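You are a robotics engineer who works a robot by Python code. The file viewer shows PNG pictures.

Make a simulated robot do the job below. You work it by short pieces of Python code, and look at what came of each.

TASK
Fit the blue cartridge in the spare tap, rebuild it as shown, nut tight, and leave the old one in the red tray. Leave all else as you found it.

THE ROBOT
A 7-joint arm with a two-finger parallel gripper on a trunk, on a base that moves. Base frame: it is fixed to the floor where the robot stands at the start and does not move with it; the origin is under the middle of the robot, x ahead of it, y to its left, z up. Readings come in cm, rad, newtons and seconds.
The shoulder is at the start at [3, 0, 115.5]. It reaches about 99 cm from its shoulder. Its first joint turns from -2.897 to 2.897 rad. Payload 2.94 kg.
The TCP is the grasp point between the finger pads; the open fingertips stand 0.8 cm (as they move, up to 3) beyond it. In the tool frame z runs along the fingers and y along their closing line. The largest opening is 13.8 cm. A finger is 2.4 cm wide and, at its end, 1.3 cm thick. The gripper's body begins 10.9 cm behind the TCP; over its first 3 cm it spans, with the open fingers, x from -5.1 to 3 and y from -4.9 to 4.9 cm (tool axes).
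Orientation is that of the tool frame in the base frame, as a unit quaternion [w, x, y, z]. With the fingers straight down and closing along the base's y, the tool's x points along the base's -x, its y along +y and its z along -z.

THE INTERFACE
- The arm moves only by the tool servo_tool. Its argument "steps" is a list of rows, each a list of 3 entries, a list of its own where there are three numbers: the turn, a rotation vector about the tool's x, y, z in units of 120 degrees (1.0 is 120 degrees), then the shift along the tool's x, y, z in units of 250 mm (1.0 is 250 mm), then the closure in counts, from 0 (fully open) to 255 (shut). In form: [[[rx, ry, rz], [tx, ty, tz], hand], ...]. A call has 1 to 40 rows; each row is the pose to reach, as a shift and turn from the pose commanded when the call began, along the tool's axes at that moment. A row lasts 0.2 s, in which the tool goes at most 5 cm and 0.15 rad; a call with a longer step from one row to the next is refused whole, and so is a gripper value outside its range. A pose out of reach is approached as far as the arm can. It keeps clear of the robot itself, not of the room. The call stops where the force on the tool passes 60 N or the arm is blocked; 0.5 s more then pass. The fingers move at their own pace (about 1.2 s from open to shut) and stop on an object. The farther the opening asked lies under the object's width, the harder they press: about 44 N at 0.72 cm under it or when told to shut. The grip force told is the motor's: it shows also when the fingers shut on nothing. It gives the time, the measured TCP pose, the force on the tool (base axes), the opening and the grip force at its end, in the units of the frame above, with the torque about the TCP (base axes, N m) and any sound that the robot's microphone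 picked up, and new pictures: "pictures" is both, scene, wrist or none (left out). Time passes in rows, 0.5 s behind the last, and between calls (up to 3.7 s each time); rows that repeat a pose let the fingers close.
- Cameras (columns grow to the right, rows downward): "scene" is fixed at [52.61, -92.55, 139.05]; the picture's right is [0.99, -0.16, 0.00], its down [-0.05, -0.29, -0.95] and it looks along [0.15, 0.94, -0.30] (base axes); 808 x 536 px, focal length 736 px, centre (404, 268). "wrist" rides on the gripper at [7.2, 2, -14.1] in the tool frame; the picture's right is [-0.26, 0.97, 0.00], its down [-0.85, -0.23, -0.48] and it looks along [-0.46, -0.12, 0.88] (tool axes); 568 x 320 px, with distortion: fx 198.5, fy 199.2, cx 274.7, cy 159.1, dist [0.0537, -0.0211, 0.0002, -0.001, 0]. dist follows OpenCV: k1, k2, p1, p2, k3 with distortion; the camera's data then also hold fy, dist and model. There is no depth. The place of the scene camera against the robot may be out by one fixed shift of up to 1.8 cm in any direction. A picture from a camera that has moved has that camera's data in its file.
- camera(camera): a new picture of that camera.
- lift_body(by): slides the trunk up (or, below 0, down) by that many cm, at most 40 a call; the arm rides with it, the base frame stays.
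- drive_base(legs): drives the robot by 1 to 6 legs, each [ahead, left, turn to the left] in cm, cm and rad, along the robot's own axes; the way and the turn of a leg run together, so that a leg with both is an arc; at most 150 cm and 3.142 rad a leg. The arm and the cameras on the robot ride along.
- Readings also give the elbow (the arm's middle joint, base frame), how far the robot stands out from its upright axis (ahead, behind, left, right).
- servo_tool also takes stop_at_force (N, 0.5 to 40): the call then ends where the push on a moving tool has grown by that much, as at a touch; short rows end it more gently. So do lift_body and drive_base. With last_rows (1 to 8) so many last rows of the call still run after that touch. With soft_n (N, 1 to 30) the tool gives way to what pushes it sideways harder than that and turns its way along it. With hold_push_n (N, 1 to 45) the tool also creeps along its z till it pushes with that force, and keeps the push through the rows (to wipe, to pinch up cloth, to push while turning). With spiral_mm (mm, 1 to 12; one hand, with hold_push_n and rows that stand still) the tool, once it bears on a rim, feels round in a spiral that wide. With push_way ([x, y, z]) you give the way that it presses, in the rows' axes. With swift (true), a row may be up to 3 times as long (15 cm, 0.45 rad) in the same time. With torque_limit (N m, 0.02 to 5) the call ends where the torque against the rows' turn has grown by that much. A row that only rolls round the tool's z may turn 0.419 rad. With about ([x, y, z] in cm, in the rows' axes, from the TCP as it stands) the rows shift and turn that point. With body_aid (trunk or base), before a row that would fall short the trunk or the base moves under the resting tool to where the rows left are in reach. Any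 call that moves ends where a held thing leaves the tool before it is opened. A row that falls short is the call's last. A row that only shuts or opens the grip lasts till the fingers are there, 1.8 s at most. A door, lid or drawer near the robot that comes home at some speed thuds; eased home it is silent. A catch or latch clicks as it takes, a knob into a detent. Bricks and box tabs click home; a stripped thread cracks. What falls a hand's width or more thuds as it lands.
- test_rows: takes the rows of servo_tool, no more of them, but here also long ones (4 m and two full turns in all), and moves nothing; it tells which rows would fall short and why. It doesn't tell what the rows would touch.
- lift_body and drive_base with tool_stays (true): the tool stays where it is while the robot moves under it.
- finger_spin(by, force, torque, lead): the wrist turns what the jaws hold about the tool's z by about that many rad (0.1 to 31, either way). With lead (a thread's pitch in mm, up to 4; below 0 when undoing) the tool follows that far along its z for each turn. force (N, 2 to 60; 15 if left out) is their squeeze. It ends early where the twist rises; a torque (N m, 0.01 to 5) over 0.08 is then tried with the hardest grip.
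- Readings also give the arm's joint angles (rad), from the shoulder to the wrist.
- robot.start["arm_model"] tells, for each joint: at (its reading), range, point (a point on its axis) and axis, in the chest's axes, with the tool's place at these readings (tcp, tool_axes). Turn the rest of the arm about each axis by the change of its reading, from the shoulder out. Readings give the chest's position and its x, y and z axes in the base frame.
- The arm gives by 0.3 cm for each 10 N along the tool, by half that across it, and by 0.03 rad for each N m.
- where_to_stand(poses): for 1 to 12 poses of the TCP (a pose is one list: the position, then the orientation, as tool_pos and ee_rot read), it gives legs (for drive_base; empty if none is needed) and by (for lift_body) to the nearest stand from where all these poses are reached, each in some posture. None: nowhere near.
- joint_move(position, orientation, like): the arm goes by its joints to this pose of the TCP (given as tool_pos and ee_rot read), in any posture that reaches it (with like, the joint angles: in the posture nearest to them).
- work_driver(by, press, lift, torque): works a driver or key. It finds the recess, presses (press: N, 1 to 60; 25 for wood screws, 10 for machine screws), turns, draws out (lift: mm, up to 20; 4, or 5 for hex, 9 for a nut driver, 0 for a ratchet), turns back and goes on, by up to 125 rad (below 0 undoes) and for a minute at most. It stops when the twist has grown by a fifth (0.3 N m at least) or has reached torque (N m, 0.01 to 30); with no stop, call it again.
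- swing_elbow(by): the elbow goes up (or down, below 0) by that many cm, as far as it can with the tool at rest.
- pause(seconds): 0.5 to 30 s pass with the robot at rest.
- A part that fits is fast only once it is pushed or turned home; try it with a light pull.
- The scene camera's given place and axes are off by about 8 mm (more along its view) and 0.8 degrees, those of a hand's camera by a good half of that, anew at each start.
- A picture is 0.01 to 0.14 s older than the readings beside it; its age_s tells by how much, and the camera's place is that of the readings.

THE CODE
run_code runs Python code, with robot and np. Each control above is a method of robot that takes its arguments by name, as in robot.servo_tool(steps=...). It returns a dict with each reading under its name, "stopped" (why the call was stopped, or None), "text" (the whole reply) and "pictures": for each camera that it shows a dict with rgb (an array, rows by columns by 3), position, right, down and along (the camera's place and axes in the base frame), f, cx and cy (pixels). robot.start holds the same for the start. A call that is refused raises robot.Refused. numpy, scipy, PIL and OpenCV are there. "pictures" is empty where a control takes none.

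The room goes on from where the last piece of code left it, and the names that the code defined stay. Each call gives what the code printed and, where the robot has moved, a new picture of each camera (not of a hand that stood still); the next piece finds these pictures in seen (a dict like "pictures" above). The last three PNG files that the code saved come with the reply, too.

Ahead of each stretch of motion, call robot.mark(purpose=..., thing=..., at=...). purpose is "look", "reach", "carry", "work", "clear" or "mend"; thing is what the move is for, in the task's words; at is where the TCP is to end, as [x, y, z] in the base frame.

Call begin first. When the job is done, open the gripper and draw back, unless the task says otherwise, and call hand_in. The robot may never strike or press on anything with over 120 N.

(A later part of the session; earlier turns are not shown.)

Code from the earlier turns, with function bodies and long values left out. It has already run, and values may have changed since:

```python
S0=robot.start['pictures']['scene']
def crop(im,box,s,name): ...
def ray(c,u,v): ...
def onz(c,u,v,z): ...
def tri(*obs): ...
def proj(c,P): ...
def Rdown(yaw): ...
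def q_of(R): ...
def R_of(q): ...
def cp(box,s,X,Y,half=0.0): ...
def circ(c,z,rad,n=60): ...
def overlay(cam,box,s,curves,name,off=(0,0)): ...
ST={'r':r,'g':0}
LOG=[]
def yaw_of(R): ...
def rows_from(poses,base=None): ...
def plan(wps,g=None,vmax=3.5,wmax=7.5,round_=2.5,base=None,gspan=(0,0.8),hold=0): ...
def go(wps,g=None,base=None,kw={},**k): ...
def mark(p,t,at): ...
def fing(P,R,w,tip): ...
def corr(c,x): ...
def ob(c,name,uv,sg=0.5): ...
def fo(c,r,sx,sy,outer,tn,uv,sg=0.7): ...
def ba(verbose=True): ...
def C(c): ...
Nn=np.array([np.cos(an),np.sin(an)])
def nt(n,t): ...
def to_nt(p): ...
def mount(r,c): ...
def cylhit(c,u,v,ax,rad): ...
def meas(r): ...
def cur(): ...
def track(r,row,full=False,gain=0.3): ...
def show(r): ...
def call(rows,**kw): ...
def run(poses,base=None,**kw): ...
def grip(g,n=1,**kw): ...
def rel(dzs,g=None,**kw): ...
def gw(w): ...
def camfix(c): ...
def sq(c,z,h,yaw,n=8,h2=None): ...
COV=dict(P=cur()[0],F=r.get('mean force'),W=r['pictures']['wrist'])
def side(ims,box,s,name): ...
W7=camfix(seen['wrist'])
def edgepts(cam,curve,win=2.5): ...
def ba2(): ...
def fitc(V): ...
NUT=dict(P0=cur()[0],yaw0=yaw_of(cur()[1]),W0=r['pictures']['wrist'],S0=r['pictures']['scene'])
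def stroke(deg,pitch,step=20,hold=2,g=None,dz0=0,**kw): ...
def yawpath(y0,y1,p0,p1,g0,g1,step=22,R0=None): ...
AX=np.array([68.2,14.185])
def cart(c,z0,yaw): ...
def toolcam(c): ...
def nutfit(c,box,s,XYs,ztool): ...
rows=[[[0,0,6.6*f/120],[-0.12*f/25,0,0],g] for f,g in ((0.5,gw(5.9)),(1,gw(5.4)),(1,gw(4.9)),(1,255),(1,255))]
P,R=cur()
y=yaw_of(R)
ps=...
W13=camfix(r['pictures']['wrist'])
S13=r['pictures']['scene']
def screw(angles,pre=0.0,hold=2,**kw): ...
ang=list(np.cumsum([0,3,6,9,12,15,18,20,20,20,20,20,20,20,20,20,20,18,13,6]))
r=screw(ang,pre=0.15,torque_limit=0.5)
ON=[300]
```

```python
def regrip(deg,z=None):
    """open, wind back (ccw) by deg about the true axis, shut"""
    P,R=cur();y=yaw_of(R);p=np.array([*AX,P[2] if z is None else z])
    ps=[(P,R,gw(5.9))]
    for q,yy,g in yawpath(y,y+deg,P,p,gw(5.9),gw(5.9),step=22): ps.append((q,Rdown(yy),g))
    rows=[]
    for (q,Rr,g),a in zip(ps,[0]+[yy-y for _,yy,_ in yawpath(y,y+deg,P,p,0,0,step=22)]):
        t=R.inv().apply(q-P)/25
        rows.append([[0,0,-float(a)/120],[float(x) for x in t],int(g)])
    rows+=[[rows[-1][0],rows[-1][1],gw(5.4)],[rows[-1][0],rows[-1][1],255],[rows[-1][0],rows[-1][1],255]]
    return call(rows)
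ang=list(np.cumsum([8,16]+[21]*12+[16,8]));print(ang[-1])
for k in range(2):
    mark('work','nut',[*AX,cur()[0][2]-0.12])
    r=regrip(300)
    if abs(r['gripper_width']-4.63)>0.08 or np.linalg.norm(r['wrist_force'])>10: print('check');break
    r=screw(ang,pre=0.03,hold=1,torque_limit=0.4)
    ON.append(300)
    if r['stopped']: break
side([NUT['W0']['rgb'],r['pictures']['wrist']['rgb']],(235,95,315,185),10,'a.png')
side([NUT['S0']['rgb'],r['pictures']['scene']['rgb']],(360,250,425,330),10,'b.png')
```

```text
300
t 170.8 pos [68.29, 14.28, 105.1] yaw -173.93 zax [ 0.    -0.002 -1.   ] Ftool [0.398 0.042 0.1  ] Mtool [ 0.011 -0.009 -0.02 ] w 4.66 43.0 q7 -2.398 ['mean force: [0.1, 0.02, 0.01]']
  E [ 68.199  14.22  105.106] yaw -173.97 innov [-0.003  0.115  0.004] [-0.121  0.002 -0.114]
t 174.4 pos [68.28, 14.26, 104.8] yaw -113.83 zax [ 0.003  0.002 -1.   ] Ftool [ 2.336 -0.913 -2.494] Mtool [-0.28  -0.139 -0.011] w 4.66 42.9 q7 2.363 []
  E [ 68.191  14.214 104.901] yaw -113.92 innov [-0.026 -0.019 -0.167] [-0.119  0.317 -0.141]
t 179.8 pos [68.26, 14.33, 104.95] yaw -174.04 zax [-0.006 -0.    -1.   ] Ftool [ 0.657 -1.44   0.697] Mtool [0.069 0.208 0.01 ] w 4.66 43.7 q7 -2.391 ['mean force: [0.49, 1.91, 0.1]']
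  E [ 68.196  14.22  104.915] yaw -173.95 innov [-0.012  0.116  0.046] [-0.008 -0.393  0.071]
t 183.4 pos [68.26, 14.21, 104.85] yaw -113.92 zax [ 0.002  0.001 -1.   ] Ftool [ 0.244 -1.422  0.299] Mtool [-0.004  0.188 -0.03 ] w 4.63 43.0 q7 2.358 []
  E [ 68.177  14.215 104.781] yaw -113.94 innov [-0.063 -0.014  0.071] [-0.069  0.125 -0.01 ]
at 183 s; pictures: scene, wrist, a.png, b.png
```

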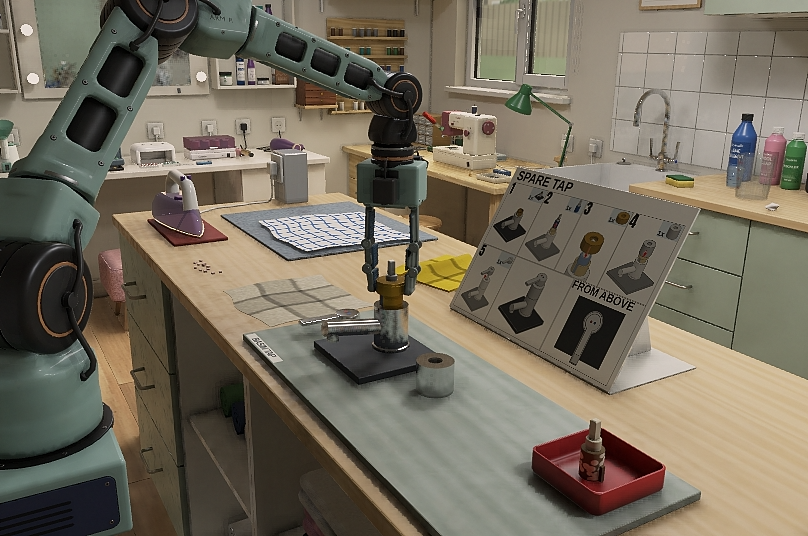

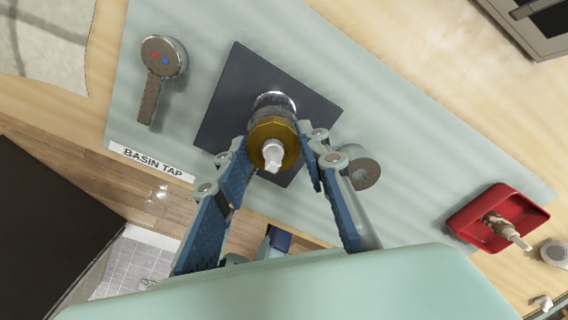

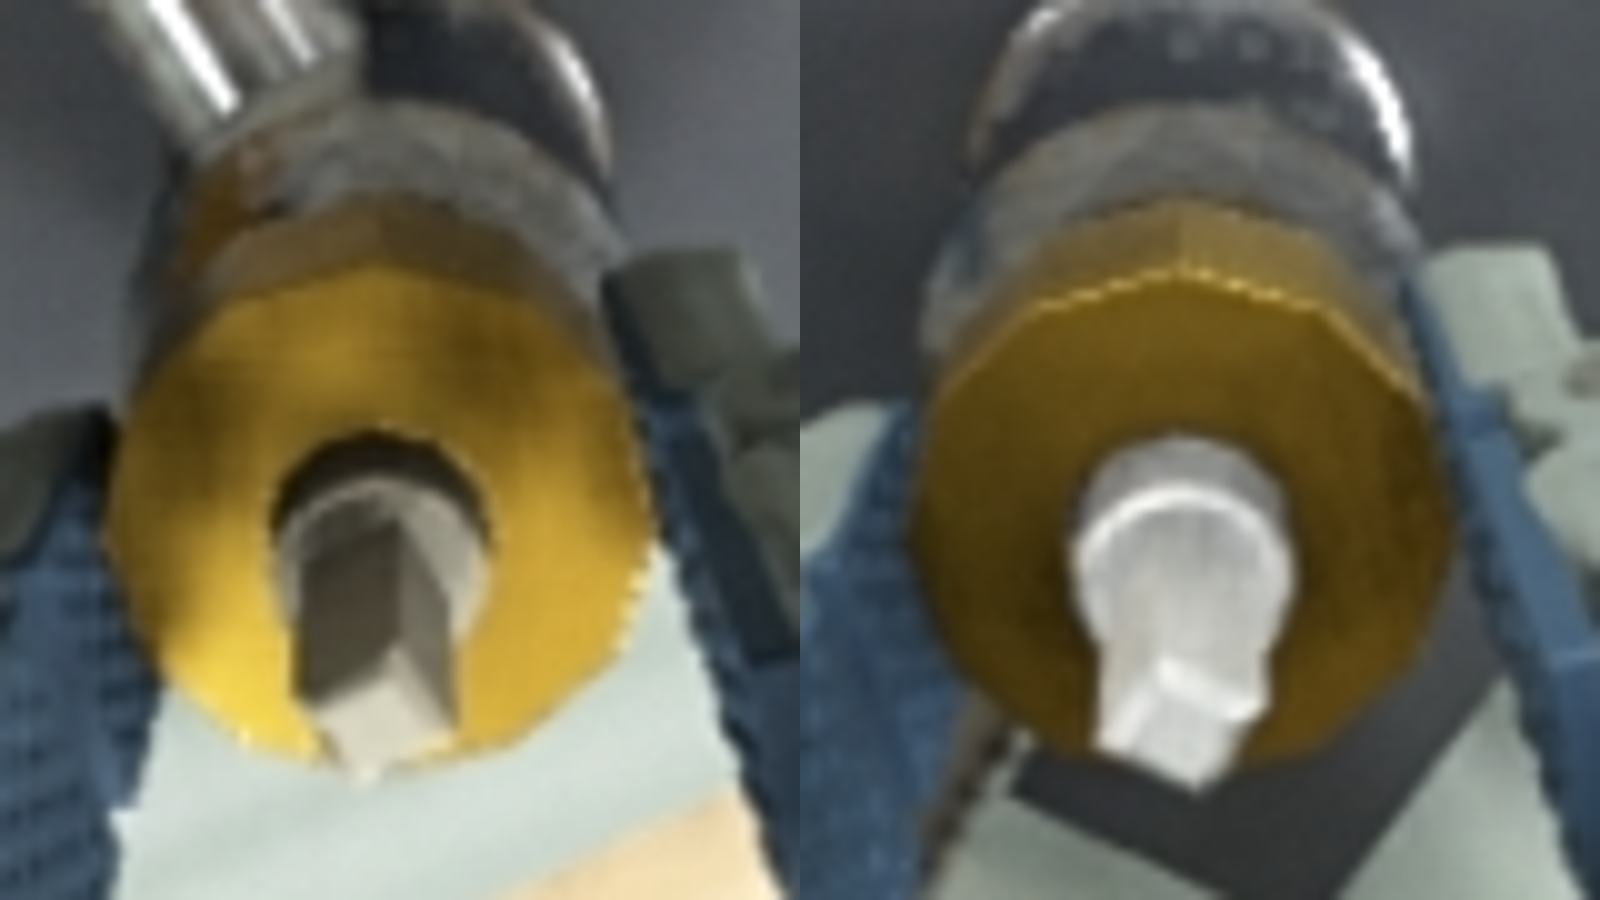

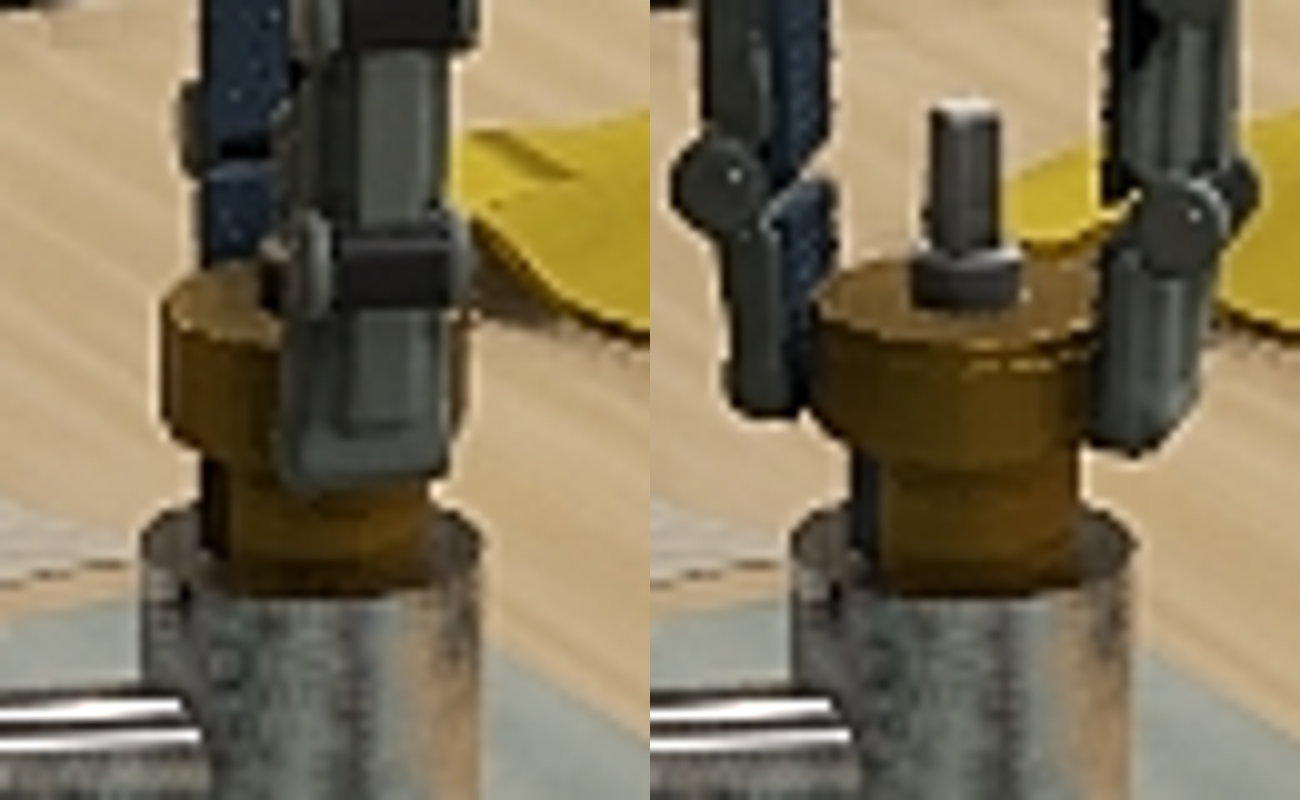

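```python
mark('work','nut',[*AX,104.7])
r=regrip(300)
y0=yaw_of(cur()[1])%360
r=screw(list(np.arange(1,41)*4.0),pre=0.03,hold=0,torque_limit=0.25)
print('turned',y0-yaw_of(cur()[1])%360)
side([NUT['W0']['rgb'],r['pictures']['wrist']['rgb']],(235,95,315,185),10,'a.png')
side([NUT['S0']['rgb'],r['pictures']['scene']['rgb']],(360,250,425,330),10,'b.png')
```

```text
t 188.5 pos [68.25, 14.27, 104.72] yaw -174.16 zax [ 0.    -0.002 -1.   ] Ftool [ 0.484 -2.766  0.394] Mtool [ 0.017  0.132 -0.03 ] w 4.63 43.2 q7 -2.391 ['mean force: [0.43, 1.73, 0.02]']
  E [ 68.191  14.209 104.78 ] yaw -174.01 innov [-0.031  0.079 -0.004] [-0.095  0.043  0.228]
t 196.8 pos [68.31, 14.18, 104.72] yaw 26.35 zax [-0.002 -0.    -1.   ] Ftool [ 1.797  1.112 -2.096] Mtool [-0.036 -0.085 -0.01 ] w 4.63 43.5 q7 0.148 []
  E [ 68.234  14.196 104.693] yaw 26.08 innov [ 0.143 -0.041  0.031] [-0.11   0.132 -0.303]
turned 159.90921648195044
at 197 s; pictures: scene, wrist, a.png, b.png
```

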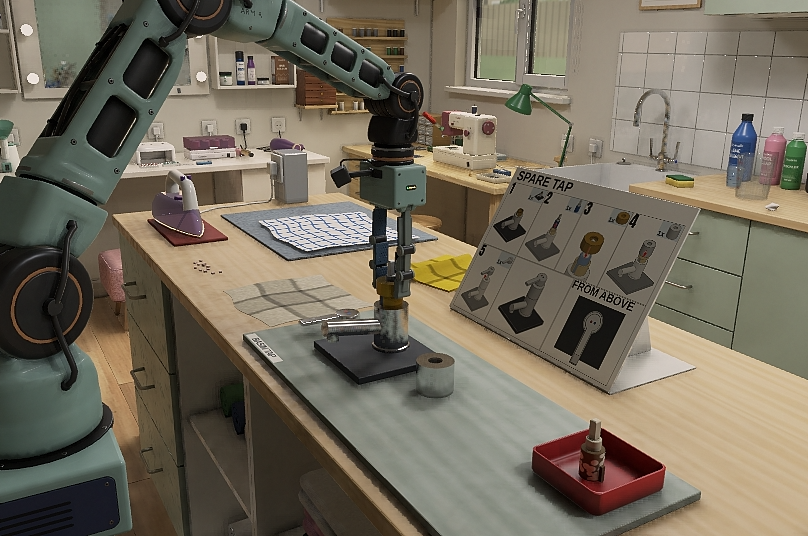

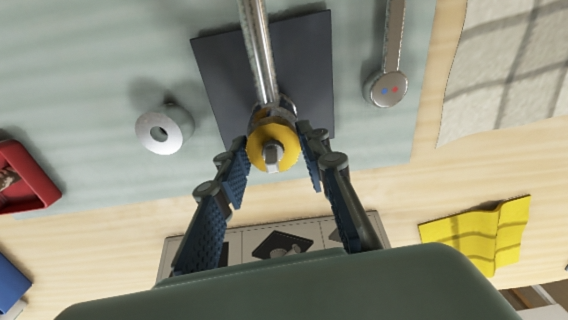

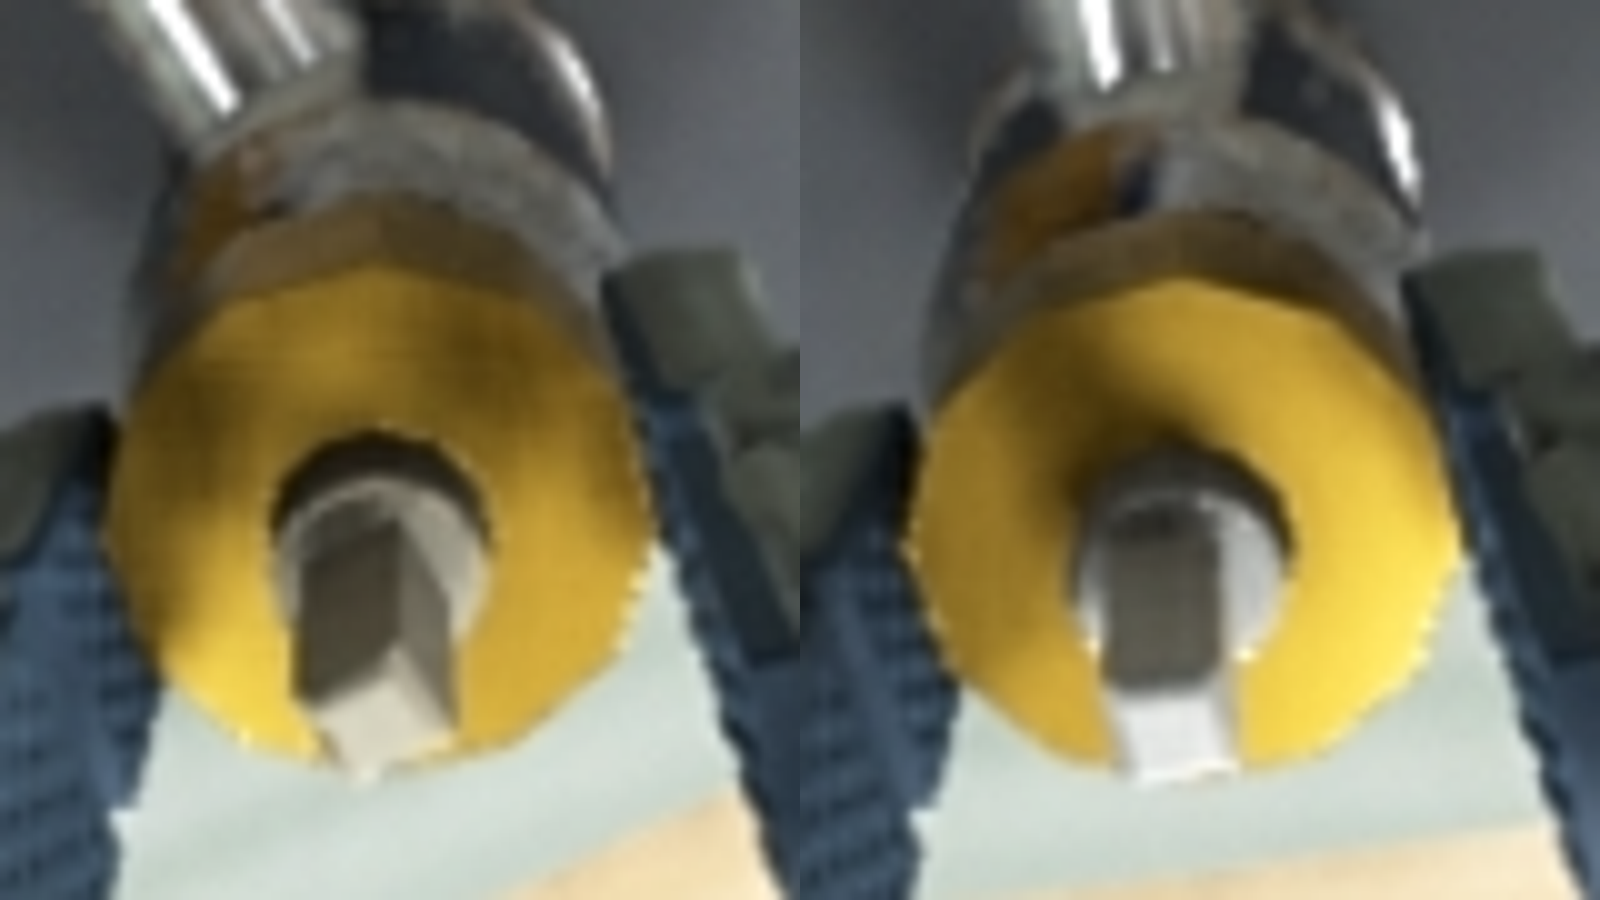

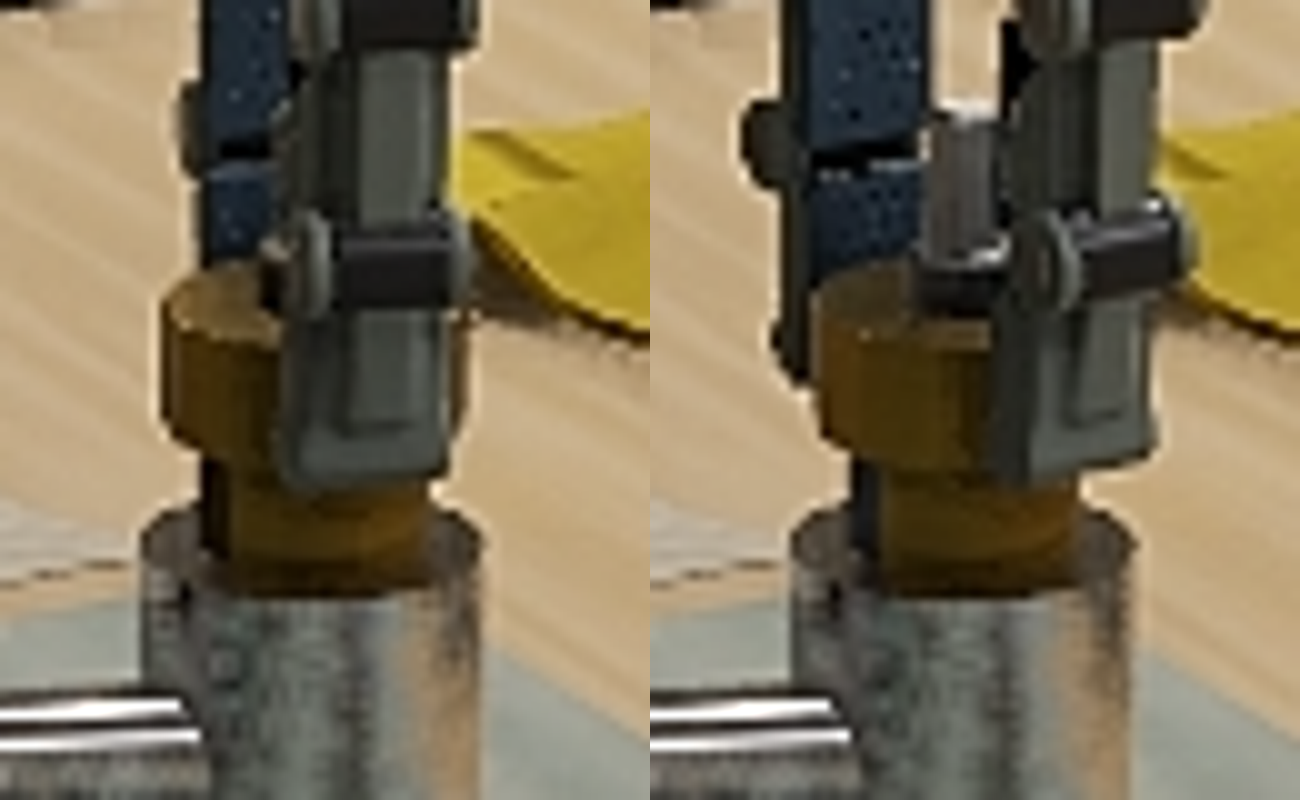

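```python
ON.append(160)
mark('work','nut',[*AX,104.65])
y0=yaw_of(cur()[1])
r=screw(list(np.arange(1,41)*2.0),pre=0.0,hold=0,torque_limit=0.3)
print('turned',y0-yaw_of(cur()[1]))
side([NUT['W0']['rgb'],r['pictures']['wrist']['rgb']],(235,95,315,185),10,'a.png')
```

```text
t 201.4 pos [68.31, 14.2, 104.7] yaw -8.15 zax [-0.004  0.004 -1.   ] Ftool [1.457 0.297 0.007] Mtool [-0.029 -0.057  0.17 ] w 4.63 42.8 q7 0.696 ['stopped in row 18: the torque grew by the amount asked; the commanded pose is now the measured one']
  E [ 68.249  14.186 104.704] yaw -8.16 innov [ 0.05  -0.035  0.045] [ -0.125   0.286 -45.765]
turned 34.23506211207372
at 201 s; pictures: scene, wrist, a.png
```

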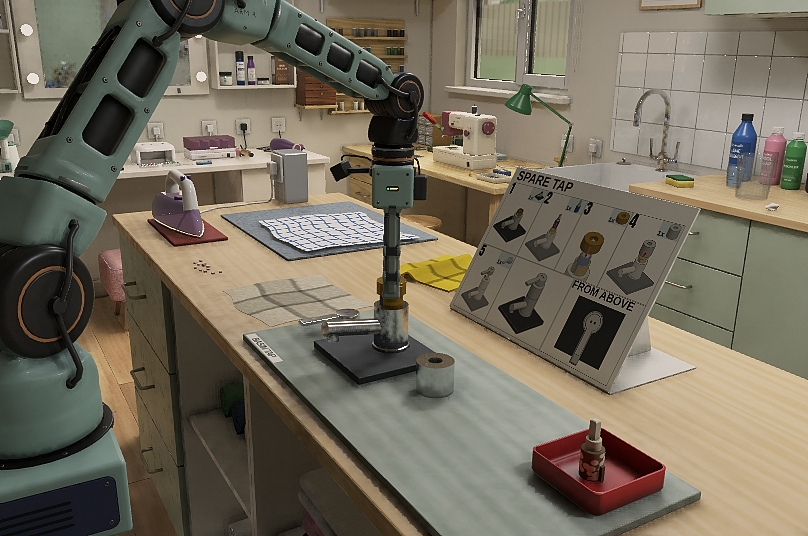

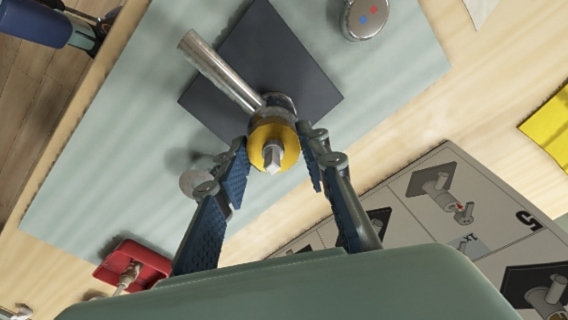

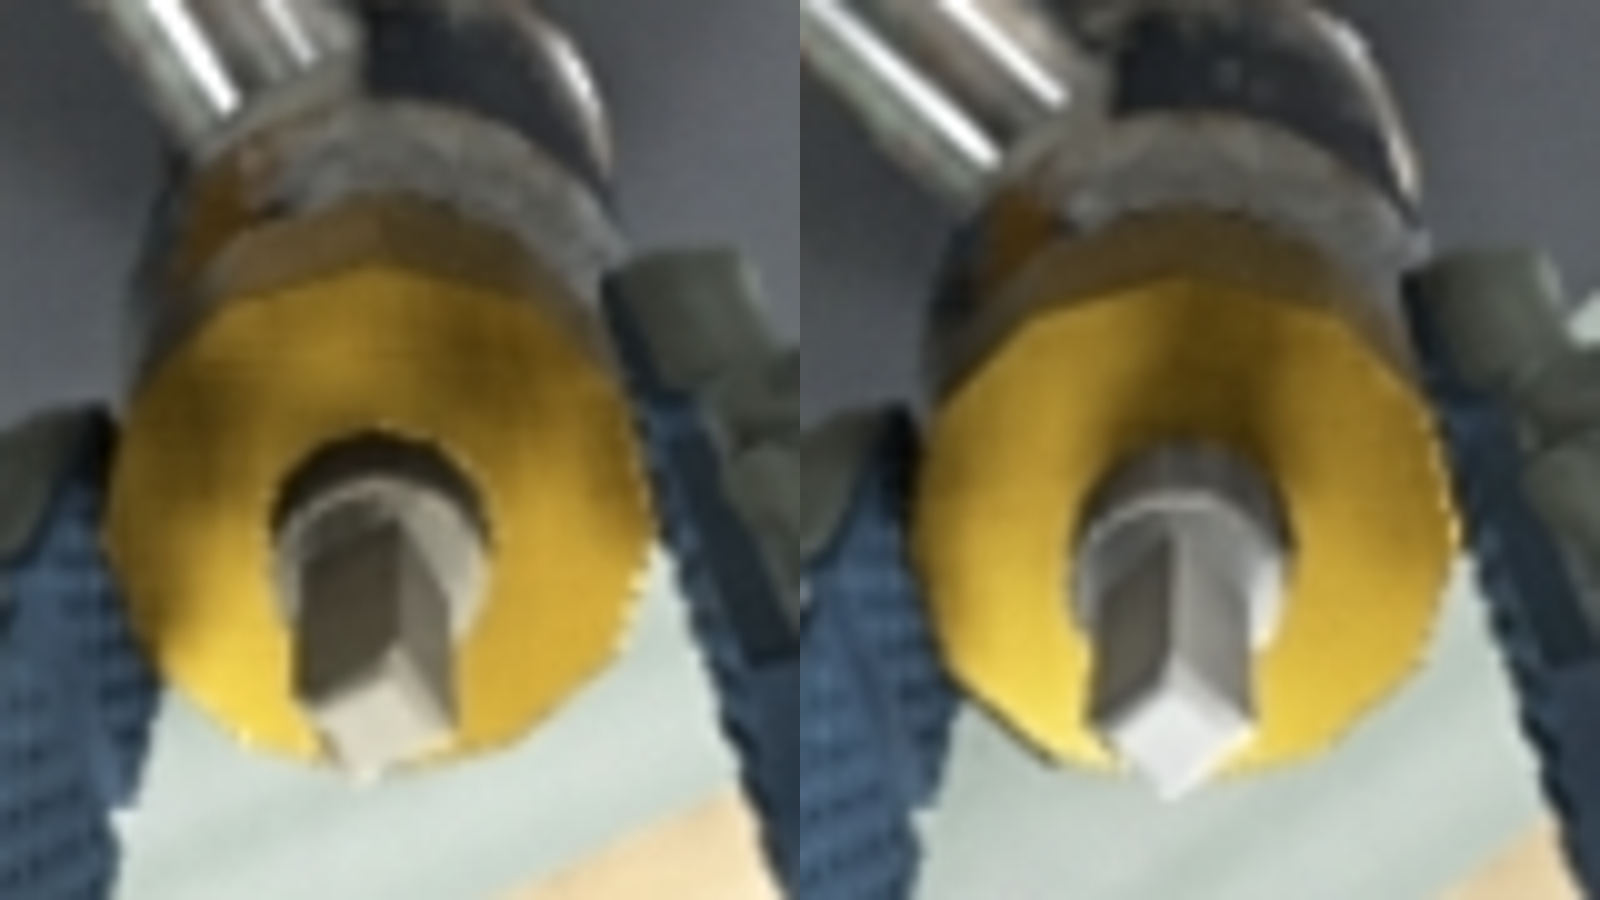

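```python
ST['E']=(cur()[0],meas(ST['r'])[1])
y0=yaw_of(cur()[1])
r=screw([1,2,3,4,5,6],pre=0.0,hold=2,torque_limit=0.9)
print('turned',y0-yaw_of(meas(r)[1]),r['moment'])
```

```text
t 204.3 pos [68.31, 14.2, 104.7] yaw -12.52 zax [-0.006  0.005 -1.   ] Ftool [ 1.822 -0.601 -1.69 ] Mtool [ 0.202  0.111 -0.488] w 4.63 42.7 q7 0.766 ['mean force: [-0.02, 0.71, 0.56]']
  E [ 68.237  14.17  104.718] yaw -13.68 innov [-0.04  -0.052  0.055] [ 0.009  0.035 -1.592]
turned 4.407825766667038 [-0.17, 0.15, 0.49]
at 204 s; pictures: scene, wrist
```

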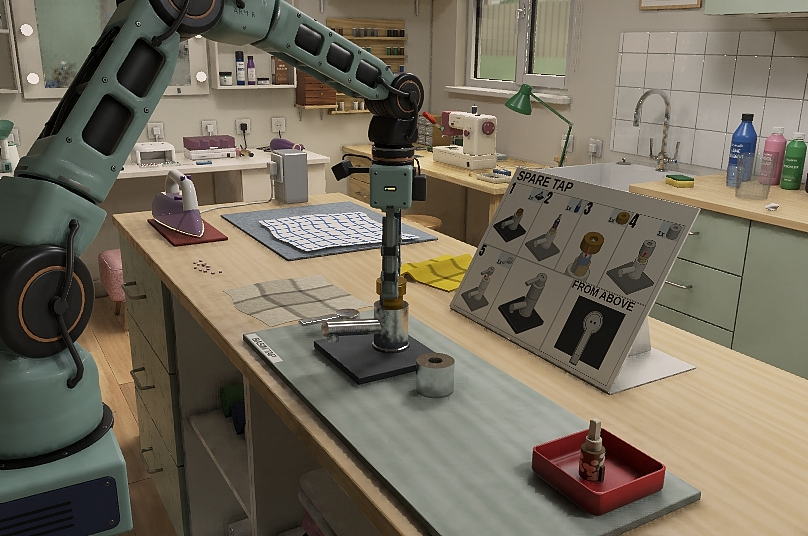

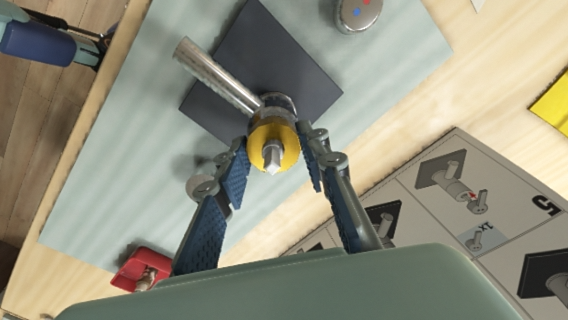

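```python
y0=yaw_of(meas(ST['r'])[1])
r=screw([1,2,3,4,5,6,7,8,9,10,11,12],pre=0.0,hold=2,torque_limit=0.45)
print('turned',y0-yaw_of(meas(r)[1]),r['moment'])
side([LOG[-2]['pictures']['wrist']['rgb'],r['pictures']['wrist']['rgb']],(235,95,315,185),10,'a.png')
side([S0['rgb'],LOG[-1]['pictures']['scene']['rgb']],(305,270,450,390),6,'c.png')
```

```text
t 207.5 pos [68.3, 14.21, 104.7] yaw -18.19 zax [-0.006  0.003 -1.   ] Ftool [ 1.054 -1.291 -0.795] Mtool [-0.205 -0.017 -0.051] w 4.63 43.4 q7 0.857 ['stopped in row 7: the torque grew by the amount asked; the commanded pose is now the measured one']
  E [ 68.246  14.151 104.674] yaw -18.21 innov [ 0.032 -0.063 -0.04 ] [ 0.055  0.002 -7.464]
turned 5.650055984460614 [0.19, -0.08, 0.05]
at 207 s; pictures: scene, wrist, a.png, c.png
```

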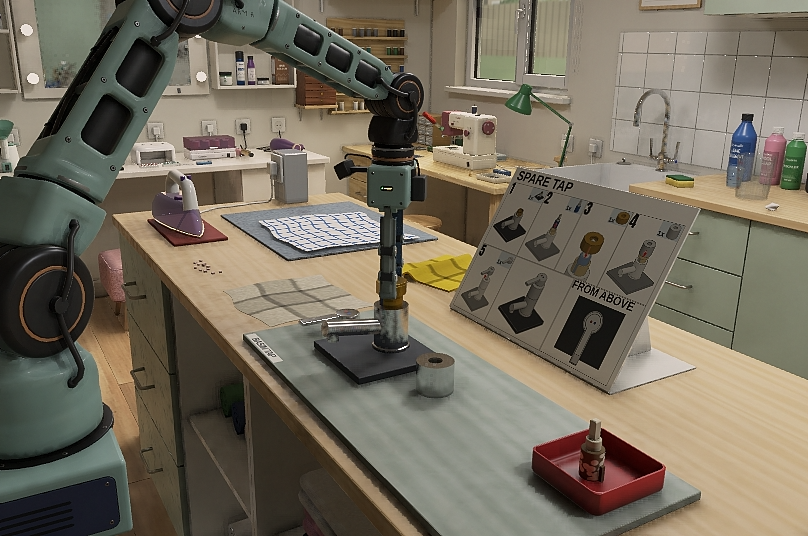

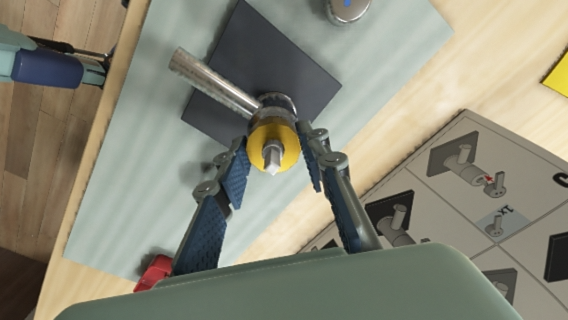

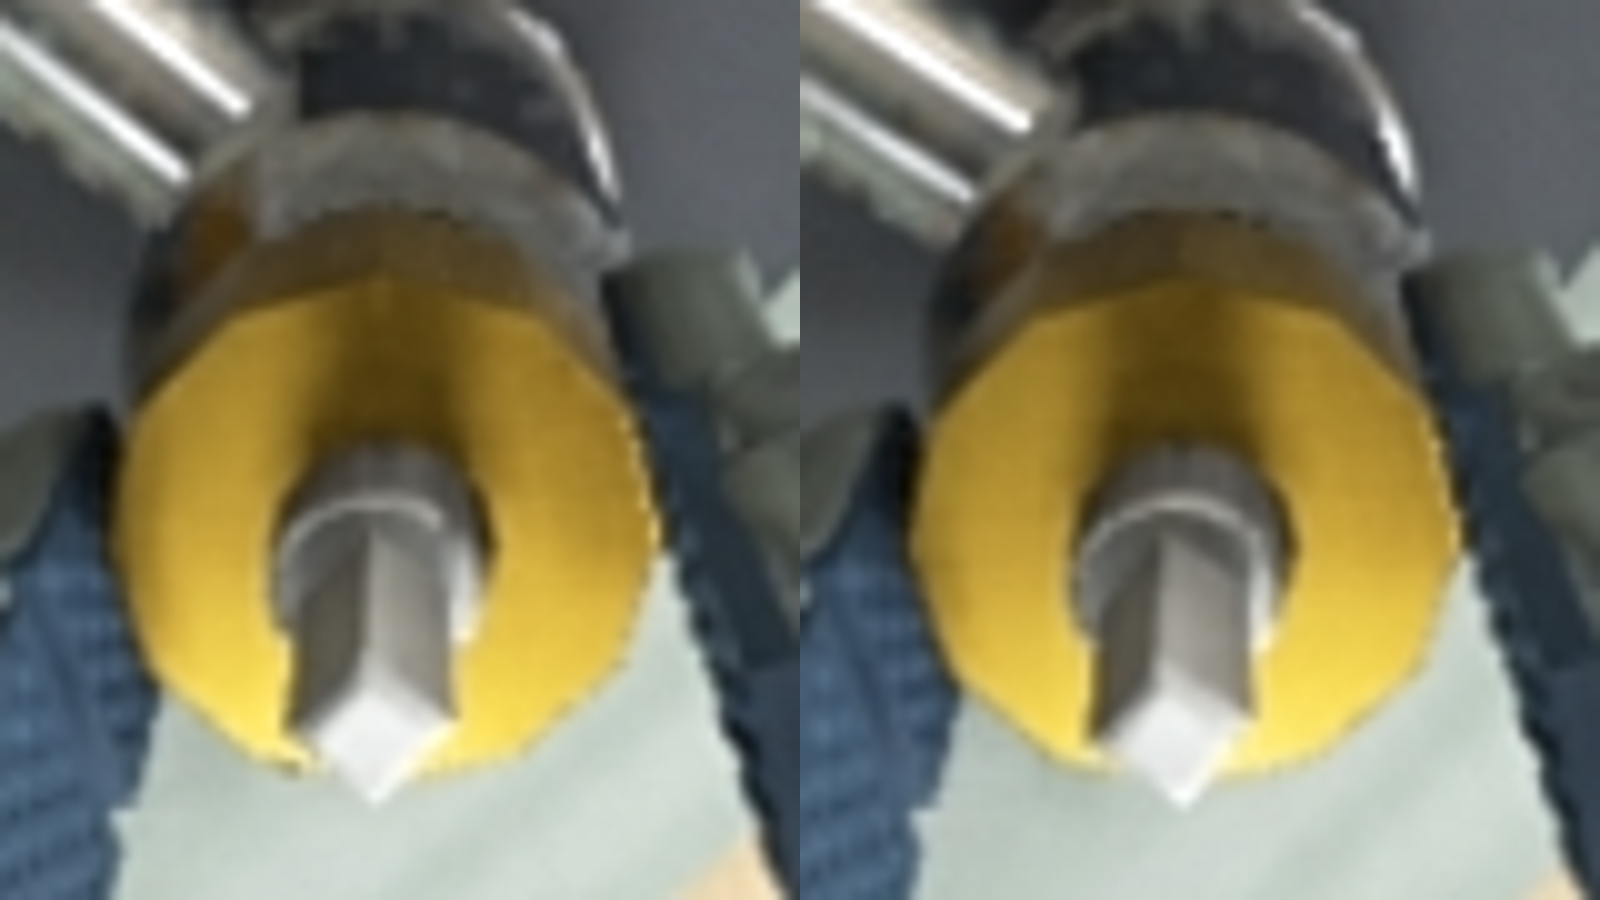

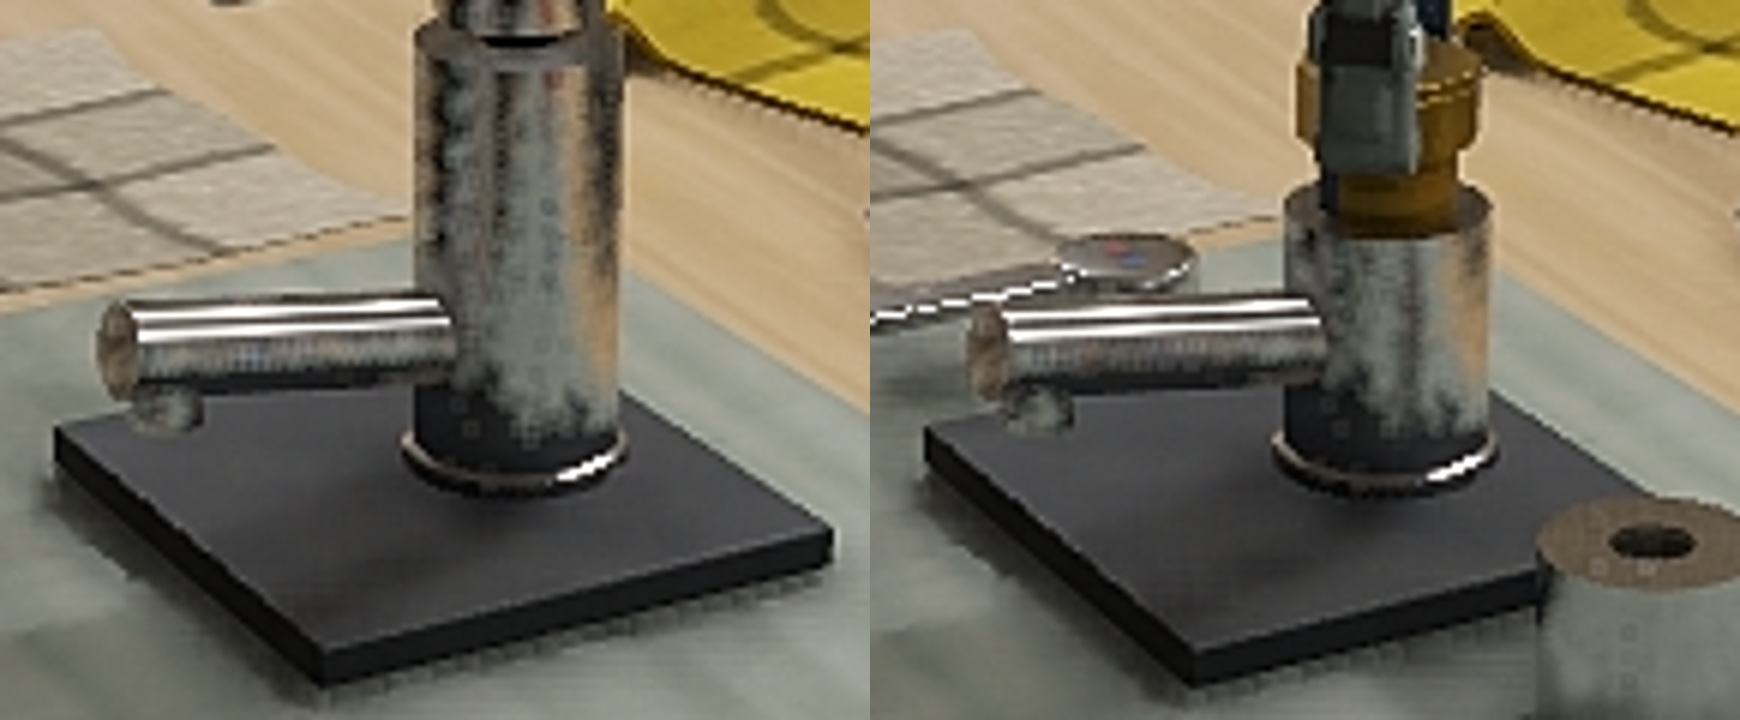

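```python
Pm,Rm=meas(ST['r']);ST['E']=((Pm+cur()[0])/2,Rm)
mark('clear','nut',[*AX,111])
r=grip(gw(6.4))
P,R=cur();y=yaw_of(R)
pk=COV['park']
mark('reach','tap cover',[*pk[:2],96.0])
r=go([([P[0],P[1],112.3],y+8),([*pk[:2],111],21),([*pk[:2],96.0],21)],g=gw(7.3),round_=2.5,gspan=(0.1,0.55))
W14=camfix(r['pictures']['wrist'])
side([W7['rgb'],W14['rgb']],(230,100,320,195),9,'a.png')
```

```text
t 208.0 pos [68.3, 14.21, 104.7] yaw -18.19 zax [-0.006  0.003 -1.   ] Ftool [ 0.036 -0.537 -0.3  ] Mtool [-0.003 -0.01   0.02 ] w 6.36 0.0 q7 0.857 ['mean force: [0.2, 0.06, -0.21]']
  E [ 68.262  14.122 104.674] yaw -18.22 innov [ 0.015 -0.023 -0.   ] [-0.002  0.003  0.012]
t 211.1 pos [72.59, 0.64, 96.02] yaw 21.20 zax [-0.     0.002 -1.   ] Ftool [ 0.813 -0.436 -0.001] Mtool [-0.022  0.002  0.02 ] w 7.27 0.0 q7 -0.082 []
  E [72.627  0.599 96.023] yaw 21.05 innov [ 0.004 -0.003  0.077] [-0.079 -0.055 -0.178]
at 211 s; pictures: scene, wrist, a.png
```

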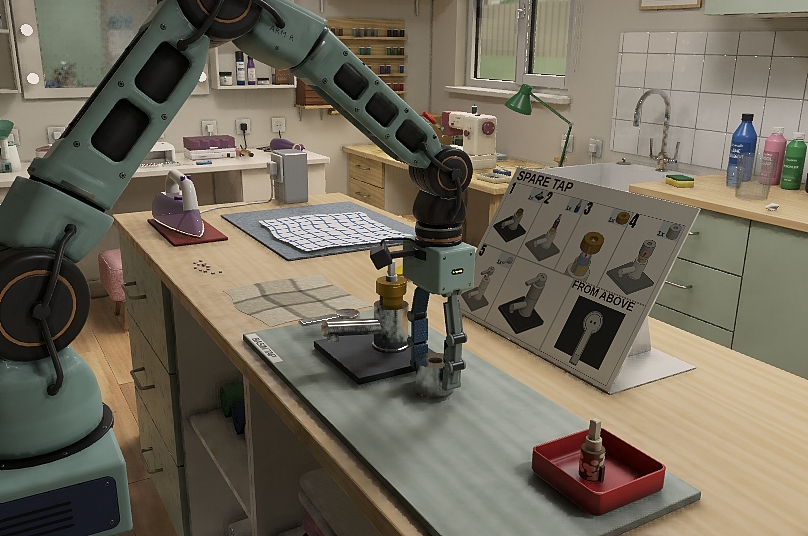

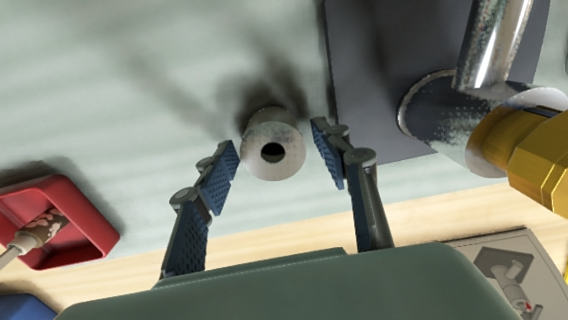

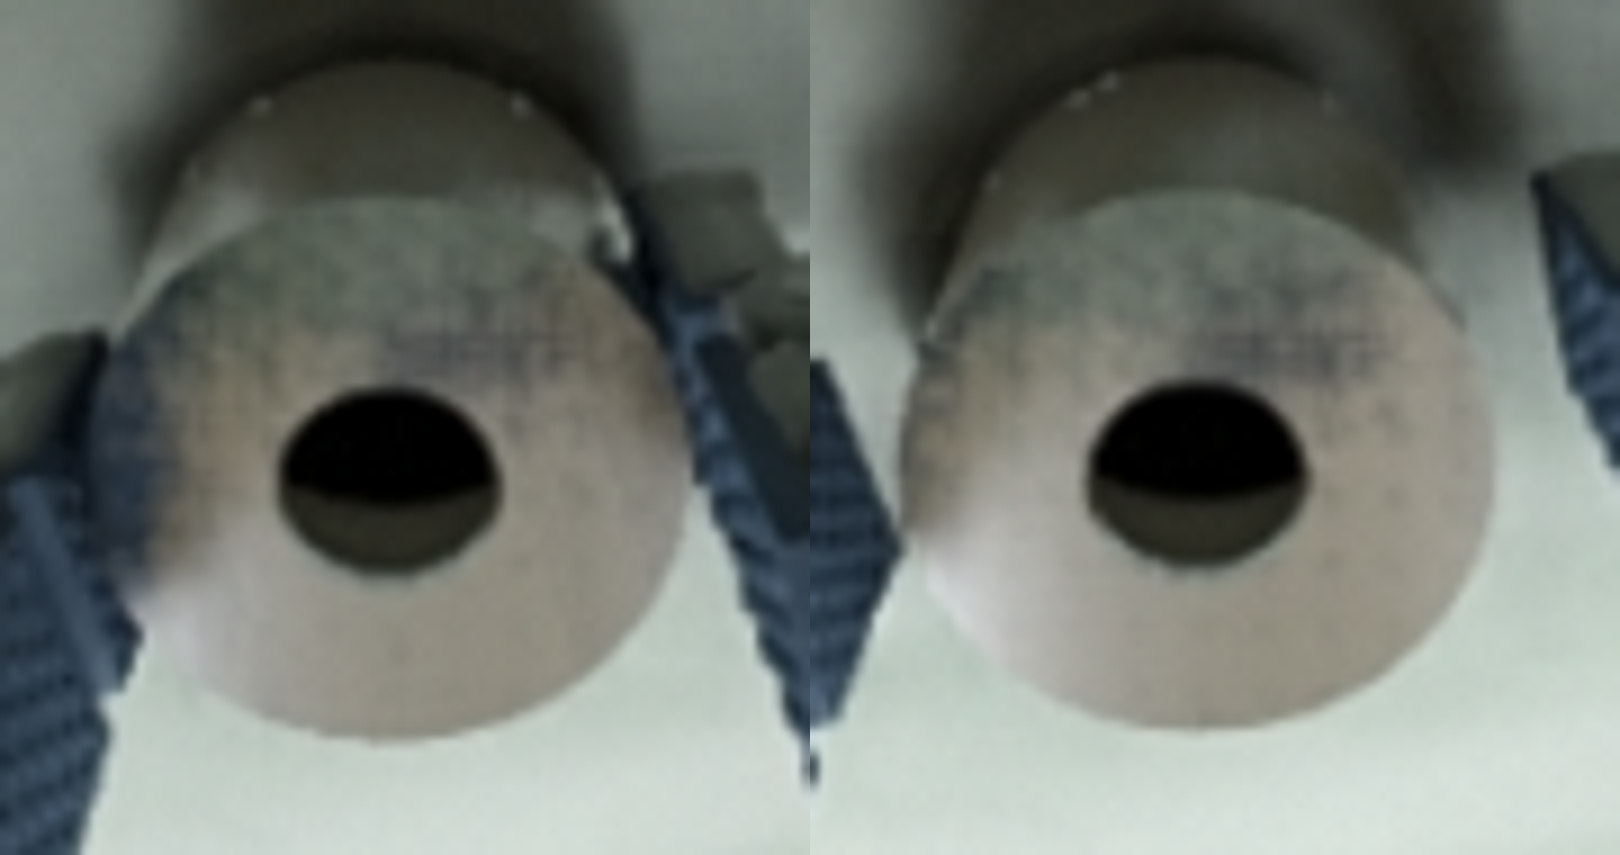

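```python
r=grip(255,2)
COV['W2']=r['pictures']['wrist']
P,R=cur()
tg=AX+0.12*Nn
mark('carry','tap cover',[*tg,104.5])
r=go([([P[0],P[1],114.5],21),([*tg,114.7],21),([*tg,109.2],21)],round_=2.4,vmax=3.2,hold=1)
W15=camfix(r['pictures']['wrist']);S15=r['pictures']['scene']
side([COV['W']['rgb'],W15['rgb']],(230,85,320,195),9,'a.png')
crop(S15['rgb'],(360,225,425,330),10,'b.png')
```

```text
t 212.2 pos [72.59, 0.66, 96.02] yaw 21.20 zax [-0.     0.002 -1.   ] Ftool [ 0.605 -0.731  0.298] Mtool [ 0.013 -0.006 -0.01 ] w 5.49 43.5 q7 -0.082 ['mean force: [-0.05, 0.09, 0.2]']
  E [72.628  0.604 96.038] yaw 21.09 innov [0.004 0.017 0.05 ] [-0.049 -0.048 -0.122]
t 215.3 pos [68.16, 14.4, 109.08] yaw 21.20 zax [-0.     0.002 -1.   ] Ftool [-0.217  0.56  -0.299] Mtool [-0.005  0.041  0.   ] w 5.49 43.4 q7 0.251 []
  E [ 68.29   14.258 109.17 ] yaw 21.06 innov [-0.075  0.099 -0.102] [-0.13  -0.011 -0.207]
at 215 s; pictures: scene, wrist, a.png, b.png
```

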